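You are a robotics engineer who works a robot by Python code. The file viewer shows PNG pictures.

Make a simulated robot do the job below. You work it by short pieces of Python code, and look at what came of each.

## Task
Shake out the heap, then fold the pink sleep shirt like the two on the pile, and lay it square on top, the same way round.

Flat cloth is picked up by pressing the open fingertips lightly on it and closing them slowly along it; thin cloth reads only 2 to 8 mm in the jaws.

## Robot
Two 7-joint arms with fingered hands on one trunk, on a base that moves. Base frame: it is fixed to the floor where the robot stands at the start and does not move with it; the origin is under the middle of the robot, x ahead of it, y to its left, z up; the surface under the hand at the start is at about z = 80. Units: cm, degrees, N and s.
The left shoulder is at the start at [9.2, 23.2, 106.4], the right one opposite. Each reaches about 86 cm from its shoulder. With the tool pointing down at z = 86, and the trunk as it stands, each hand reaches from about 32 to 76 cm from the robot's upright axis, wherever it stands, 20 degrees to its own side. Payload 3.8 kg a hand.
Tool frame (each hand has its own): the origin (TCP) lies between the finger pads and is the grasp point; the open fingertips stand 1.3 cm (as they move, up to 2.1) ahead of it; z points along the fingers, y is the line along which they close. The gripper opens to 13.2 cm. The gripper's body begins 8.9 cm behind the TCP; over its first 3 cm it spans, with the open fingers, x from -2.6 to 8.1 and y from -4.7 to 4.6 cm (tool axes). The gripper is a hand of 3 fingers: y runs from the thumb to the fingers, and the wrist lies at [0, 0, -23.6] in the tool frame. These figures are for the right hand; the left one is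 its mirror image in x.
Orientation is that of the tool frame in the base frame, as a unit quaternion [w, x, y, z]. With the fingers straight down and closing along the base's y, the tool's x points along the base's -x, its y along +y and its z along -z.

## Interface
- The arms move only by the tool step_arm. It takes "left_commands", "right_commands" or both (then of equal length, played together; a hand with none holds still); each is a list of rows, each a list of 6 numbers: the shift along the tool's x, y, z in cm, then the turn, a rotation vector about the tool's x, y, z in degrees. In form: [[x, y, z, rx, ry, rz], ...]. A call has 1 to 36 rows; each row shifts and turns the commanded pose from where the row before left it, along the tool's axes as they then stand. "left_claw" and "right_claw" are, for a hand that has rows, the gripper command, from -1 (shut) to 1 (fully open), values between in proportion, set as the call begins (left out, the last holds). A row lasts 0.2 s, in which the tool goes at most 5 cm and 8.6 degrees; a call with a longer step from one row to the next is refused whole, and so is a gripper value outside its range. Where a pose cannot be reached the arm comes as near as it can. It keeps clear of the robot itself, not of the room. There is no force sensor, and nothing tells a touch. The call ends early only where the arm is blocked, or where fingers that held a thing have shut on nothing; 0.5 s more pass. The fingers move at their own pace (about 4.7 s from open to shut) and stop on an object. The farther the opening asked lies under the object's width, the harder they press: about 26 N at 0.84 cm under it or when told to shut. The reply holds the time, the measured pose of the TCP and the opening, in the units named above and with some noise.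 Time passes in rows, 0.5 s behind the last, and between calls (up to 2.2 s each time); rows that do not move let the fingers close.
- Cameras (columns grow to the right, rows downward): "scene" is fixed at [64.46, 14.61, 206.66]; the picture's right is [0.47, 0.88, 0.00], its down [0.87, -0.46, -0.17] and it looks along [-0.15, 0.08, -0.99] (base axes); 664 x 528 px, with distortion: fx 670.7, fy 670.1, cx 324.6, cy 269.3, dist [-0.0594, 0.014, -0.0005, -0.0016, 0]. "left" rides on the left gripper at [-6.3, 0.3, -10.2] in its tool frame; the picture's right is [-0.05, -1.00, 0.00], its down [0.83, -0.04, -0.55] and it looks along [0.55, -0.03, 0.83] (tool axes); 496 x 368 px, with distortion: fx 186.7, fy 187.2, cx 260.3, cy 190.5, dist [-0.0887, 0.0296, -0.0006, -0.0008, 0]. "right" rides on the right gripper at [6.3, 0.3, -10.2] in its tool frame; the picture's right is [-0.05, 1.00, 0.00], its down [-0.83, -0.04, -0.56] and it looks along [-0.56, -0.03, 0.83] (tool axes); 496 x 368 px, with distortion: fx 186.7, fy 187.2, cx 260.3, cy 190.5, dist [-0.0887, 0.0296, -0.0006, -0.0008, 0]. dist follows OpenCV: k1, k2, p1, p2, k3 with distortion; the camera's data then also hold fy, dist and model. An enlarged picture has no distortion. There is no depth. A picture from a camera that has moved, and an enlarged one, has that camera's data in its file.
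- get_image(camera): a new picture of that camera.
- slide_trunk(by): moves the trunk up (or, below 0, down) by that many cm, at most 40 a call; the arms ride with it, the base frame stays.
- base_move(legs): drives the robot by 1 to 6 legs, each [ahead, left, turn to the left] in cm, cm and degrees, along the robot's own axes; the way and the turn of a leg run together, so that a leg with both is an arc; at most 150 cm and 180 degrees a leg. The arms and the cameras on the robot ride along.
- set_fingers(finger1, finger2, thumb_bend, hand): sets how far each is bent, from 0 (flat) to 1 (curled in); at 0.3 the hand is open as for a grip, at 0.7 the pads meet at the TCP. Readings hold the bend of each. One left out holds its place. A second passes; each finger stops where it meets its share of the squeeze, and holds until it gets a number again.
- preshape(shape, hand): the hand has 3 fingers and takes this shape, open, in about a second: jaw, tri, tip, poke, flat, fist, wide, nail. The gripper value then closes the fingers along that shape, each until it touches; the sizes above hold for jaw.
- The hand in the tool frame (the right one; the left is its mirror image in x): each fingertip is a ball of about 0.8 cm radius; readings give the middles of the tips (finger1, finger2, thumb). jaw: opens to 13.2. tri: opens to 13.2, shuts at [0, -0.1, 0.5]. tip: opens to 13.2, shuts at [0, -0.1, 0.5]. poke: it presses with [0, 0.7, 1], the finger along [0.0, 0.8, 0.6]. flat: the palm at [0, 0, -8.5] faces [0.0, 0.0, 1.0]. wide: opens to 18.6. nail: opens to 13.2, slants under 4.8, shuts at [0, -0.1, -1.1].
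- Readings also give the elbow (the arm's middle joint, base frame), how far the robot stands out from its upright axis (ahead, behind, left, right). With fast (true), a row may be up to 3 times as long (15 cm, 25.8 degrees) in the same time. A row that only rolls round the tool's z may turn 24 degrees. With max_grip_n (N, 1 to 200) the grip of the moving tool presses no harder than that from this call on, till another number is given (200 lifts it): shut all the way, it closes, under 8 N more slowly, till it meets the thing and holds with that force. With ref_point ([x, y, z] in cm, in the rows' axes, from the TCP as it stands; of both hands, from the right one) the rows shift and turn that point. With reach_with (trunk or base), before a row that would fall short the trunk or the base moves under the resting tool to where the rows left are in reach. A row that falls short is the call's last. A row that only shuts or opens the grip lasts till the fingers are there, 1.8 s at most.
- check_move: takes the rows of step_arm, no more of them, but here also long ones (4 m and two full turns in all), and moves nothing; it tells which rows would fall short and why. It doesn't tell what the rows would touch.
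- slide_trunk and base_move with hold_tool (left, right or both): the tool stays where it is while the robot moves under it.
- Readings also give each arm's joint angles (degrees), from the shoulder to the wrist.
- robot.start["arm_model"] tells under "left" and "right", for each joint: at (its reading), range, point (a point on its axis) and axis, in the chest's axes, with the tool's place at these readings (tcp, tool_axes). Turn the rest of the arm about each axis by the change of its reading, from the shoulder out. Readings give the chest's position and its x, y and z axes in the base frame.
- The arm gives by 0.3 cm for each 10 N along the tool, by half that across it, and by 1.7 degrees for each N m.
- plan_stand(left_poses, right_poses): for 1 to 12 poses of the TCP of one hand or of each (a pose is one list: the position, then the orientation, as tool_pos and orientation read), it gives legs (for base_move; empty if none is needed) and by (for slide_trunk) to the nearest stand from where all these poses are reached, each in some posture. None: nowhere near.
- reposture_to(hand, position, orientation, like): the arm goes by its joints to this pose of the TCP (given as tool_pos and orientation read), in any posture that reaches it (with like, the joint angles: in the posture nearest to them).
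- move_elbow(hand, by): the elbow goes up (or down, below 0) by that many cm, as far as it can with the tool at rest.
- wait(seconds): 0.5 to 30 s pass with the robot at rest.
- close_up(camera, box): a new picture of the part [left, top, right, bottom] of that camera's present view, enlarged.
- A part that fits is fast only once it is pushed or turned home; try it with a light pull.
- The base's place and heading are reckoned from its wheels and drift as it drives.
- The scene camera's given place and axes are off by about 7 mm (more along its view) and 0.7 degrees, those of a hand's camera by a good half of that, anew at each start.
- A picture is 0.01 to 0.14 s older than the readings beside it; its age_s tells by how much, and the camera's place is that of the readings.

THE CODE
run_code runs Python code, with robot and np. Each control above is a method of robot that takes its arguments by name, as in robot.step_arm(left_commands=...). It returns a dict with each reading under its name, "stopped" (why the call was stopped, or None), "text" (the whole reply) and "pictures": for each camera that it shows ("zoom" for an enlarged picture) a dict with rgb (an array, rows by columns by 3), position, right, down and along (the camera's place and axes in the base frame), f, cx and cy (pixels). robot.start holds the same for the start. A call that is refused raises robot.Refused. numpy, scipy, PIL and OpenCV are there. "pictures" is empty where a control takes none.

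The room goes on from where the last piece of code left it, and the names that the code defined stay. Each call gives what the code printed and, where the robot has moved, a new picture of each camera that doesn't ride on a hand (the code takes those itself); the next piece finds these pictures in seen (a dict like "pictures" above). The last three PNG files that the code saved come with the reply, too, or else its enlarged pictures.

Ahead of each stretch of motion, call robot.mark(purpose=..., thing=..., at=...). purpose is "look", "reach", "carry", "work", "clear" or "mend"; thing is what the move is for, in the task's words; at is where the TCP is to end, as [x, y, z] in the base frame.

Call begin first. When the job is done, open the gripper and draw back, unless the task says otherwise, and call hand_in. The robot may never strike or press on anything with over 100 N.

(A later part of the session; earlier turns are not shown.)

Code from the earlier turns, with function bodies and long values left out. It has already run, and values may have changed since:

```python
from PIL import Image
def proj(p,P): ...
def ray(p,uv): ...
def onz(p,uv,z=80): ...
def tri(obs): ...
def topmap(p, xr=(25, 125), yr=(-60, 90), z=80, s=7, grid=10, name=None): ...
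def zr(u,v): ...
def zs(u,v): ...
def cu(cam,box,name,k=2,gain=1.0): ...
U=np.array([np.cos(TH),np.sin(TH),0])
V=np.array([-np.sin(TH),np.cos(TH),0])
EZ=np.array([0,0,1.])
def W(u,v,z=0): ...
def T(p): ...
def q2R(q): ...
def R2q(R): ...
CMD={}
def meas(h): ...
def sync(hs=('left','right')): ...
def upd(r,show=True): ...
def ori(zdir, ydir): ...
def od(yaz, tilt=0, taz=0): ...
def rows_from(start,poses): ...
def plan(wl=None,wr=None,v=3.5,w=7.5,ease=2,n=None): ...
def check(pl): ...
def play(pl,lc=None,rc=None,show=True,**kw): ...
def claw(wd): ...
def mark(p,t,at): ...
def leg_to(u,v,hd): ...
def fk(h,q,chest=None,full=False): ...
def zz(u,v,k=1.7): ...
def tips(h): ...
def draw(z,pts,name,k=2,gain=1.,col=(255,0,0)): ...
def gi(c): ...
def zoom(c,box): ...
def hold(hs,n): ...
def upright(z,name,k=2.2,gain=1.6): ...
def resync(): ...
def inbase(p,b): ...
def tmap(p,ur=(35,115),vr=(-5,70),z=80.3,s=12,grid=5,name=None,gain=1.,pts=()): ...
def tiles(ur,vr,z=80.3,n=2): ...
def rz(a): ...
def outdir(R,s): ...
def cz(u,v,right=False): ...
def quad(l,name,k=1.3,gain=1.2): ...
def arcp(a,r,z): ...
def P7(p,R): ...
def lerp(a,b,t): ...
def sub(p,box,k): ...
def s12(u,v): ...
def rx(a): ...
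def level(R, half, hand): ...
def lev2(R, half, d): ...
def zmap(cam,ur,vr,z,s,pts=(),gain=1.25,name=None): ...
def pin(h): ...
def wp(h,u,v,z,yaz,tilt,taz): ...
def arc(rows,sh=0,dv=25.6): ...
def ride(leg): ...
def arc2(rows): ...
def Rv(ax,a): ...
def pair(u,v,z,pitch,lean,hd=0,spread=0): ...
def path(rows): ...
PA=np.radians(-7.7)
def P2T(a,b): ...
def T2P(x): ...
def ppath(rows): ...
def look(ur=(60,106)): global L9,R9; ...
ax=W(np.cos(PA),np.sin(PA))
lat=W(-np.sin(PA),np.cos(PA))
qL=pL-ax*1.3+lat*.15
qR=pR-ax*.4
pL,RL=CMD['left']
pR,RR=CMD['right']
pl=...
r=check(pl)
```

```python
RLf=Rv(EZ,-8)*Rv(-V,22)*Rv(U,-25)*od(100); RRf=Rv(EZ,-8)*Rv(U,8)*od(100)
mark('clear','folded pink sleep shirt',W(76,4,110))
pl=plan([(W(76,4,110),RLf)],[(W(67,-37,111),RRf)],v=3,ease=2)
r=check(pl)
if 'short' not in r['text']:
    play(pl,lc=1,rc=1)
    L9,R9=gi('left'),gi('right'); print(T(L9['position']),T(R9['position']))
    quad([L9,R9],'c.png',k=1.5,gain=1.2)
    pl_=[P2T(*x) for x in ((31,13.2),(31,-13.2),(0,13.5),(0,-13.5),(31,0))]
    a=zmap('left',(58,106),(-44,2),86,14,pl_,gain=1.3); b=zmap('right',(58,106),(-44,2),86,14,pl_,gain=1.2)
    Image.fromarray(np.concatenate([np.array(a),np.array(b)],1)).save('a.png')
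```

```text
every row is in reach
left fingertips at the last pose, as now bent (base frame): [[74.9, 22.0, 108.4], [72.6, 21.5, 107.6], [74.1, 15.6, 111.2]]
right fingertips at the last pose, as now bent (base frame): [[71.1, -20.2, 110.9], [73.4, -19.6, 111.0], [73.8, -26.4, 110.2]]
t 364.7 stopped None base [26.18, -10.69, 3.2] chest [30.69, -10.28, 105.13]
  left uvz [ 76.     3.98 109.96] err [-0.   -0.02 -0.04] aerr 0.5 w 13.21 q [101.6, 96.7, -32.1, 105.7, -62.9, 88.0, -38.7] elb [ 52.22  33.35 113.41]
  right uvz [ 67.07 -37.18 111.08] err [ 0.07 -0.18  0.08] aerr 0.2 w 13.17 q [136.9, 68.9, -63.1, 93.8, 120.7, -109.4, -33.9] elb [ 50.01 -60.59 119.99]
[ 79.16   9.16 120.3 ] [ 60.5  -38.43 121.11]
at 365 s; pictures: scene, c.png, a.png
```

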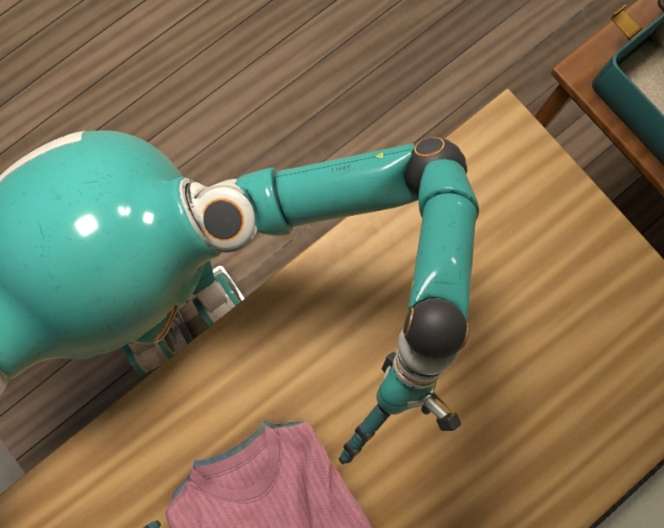

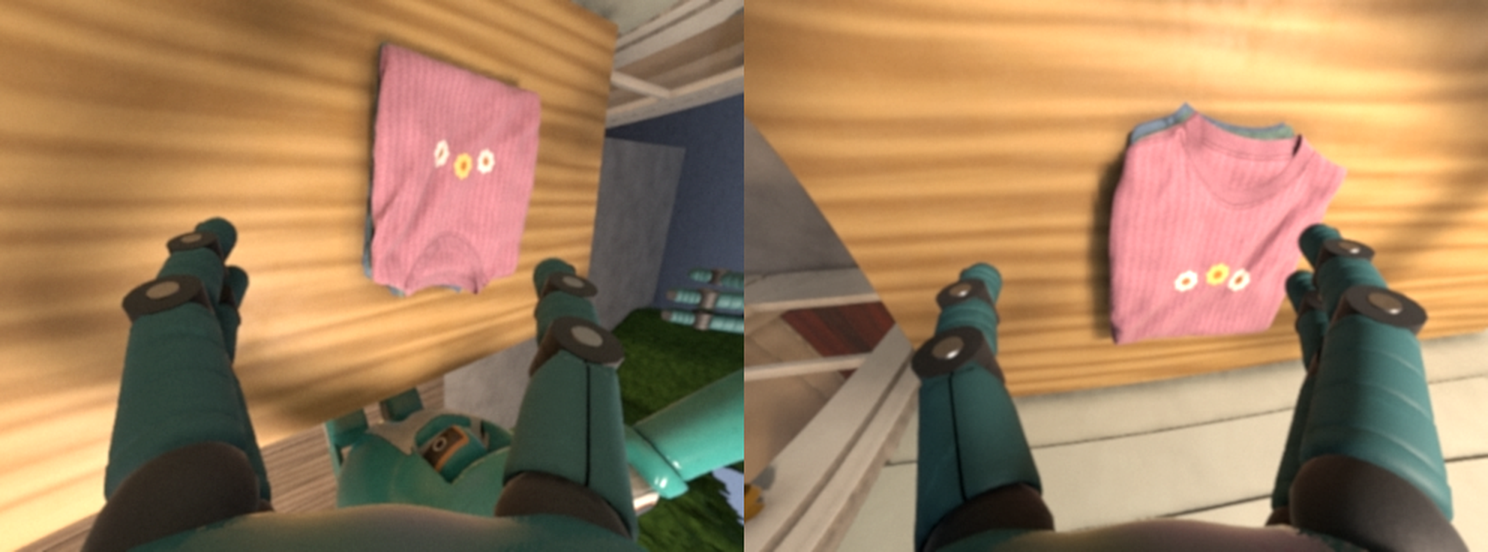

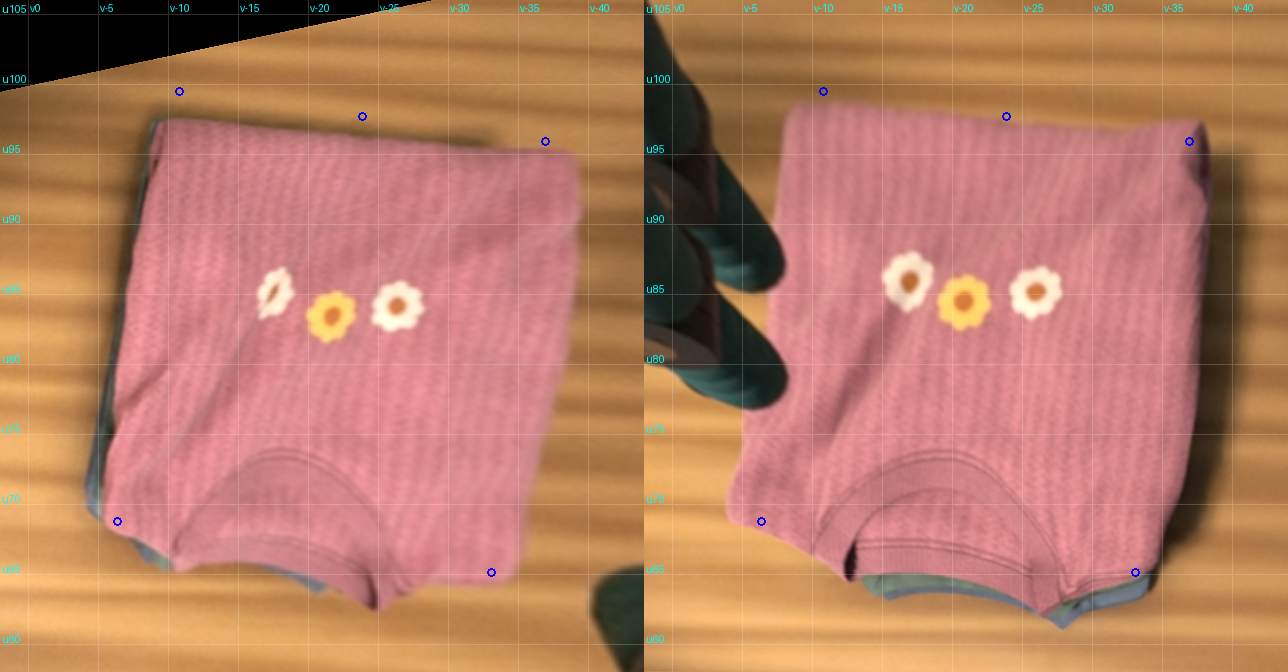

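```python
ZL=zoom('left',[200,15,400,215]); ZR=zoom('right',[230,50,430,250]); quad([ZL,ZR],'a.png',k=1.5,gain=1.15)
pts={'far-left':((388,43),(1270-744,329)),'far-right':((541,93),(1117-744,341)),'near-left':((373,272),(1347-744,172)),'near-right':((517,271),(1127-744,152)),'tip-left':((405,290),(1297-744,134)),'tip-right':((476,293),(1196-744,113)),'yellow':((462,165),(1217-744,274))}
X={}
for k,(a,b) in pts.items():
    x,e=tri([(L9,[zz(*a,1.5)]),(R9,[zz(*b,1.5)])]); X[k]=np.r_[T2P(T(x)),x[2]]; print(k,X[k].round(1),np.round(e,2))
f=(X['far-left']+X['far-right'])/2; n=(X['near-left']+X['near-right'])/2; t=(X['tip-left']+X['tip-right'])/2
print('axis angle to pile',np.degrees(np.arctan2(f[1]-n[1],f[0]-n[0])),'length',f[0]-t[0],'centre off',(f[0]+t[0])/2-13.55,(f[1]+n[1])/2)
S=gi('scene'); draw(S,[],'b.png',k=1.4,gain=1.1)
```

```text
far-left [28.1 14.5 87.6] [0.06 0.06]
far-right [ 30.  -13.9  87.5] [0.13 0.13]
near-left [ 0.6 15.  86.9] [0.57 0.57]
near-right [  0.5 -14.8  86.8] [0.48 0.48]
tip-left [-3.   7.8 83.7] [0.33 0.33]
tip-right [-4.  -6.9 84.6] [0.14 0.14]
yellow [16.8  0.8 86.5] [0.25 0.25]
axis angle to pile 0.42202371455125853 length 32.555 centre off -0.807500000000001 0.18500000000000005
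at 365 s; pictures: a.png, b.png
```

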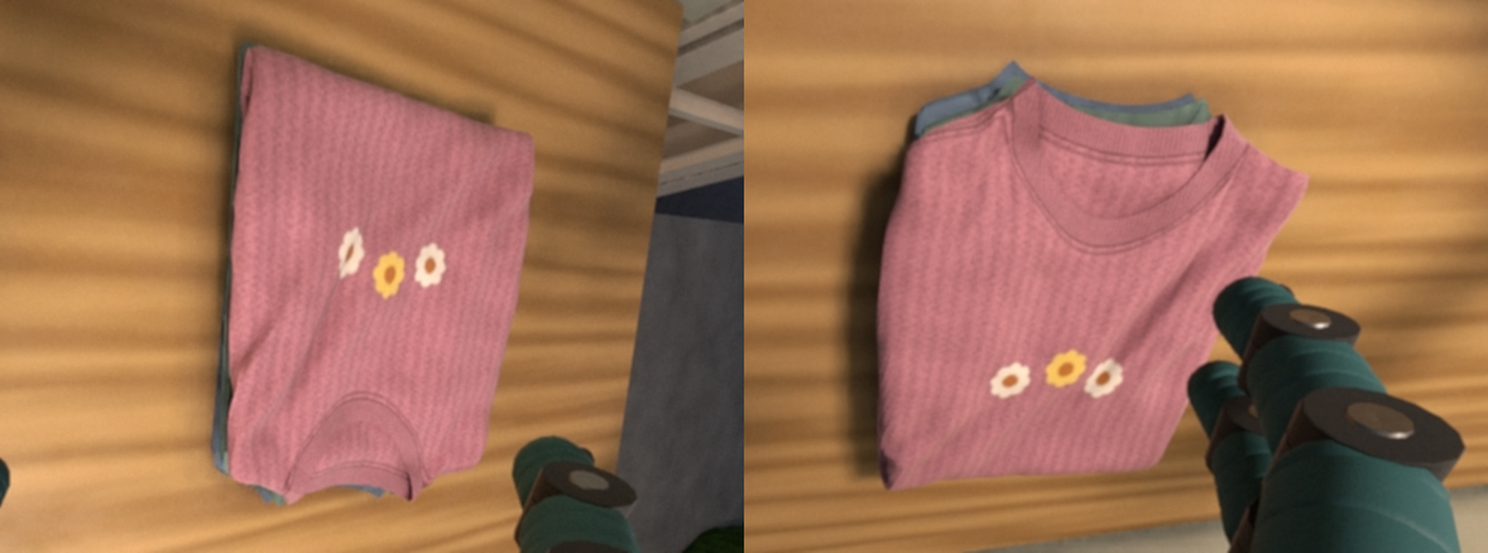

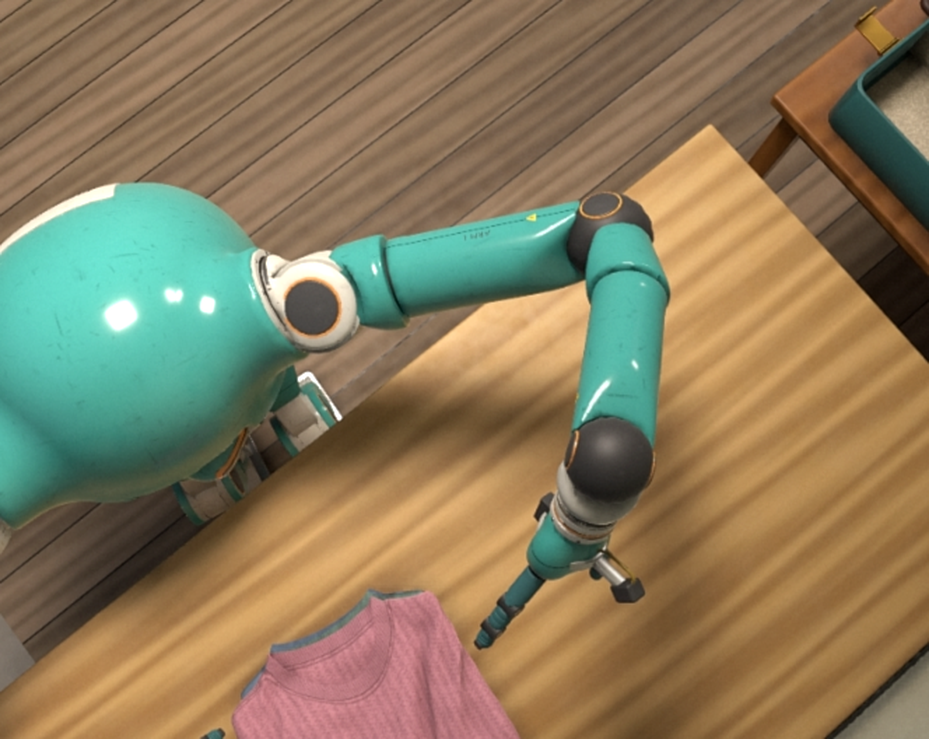

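Request:
hand_in()

```text
Handed in.
```

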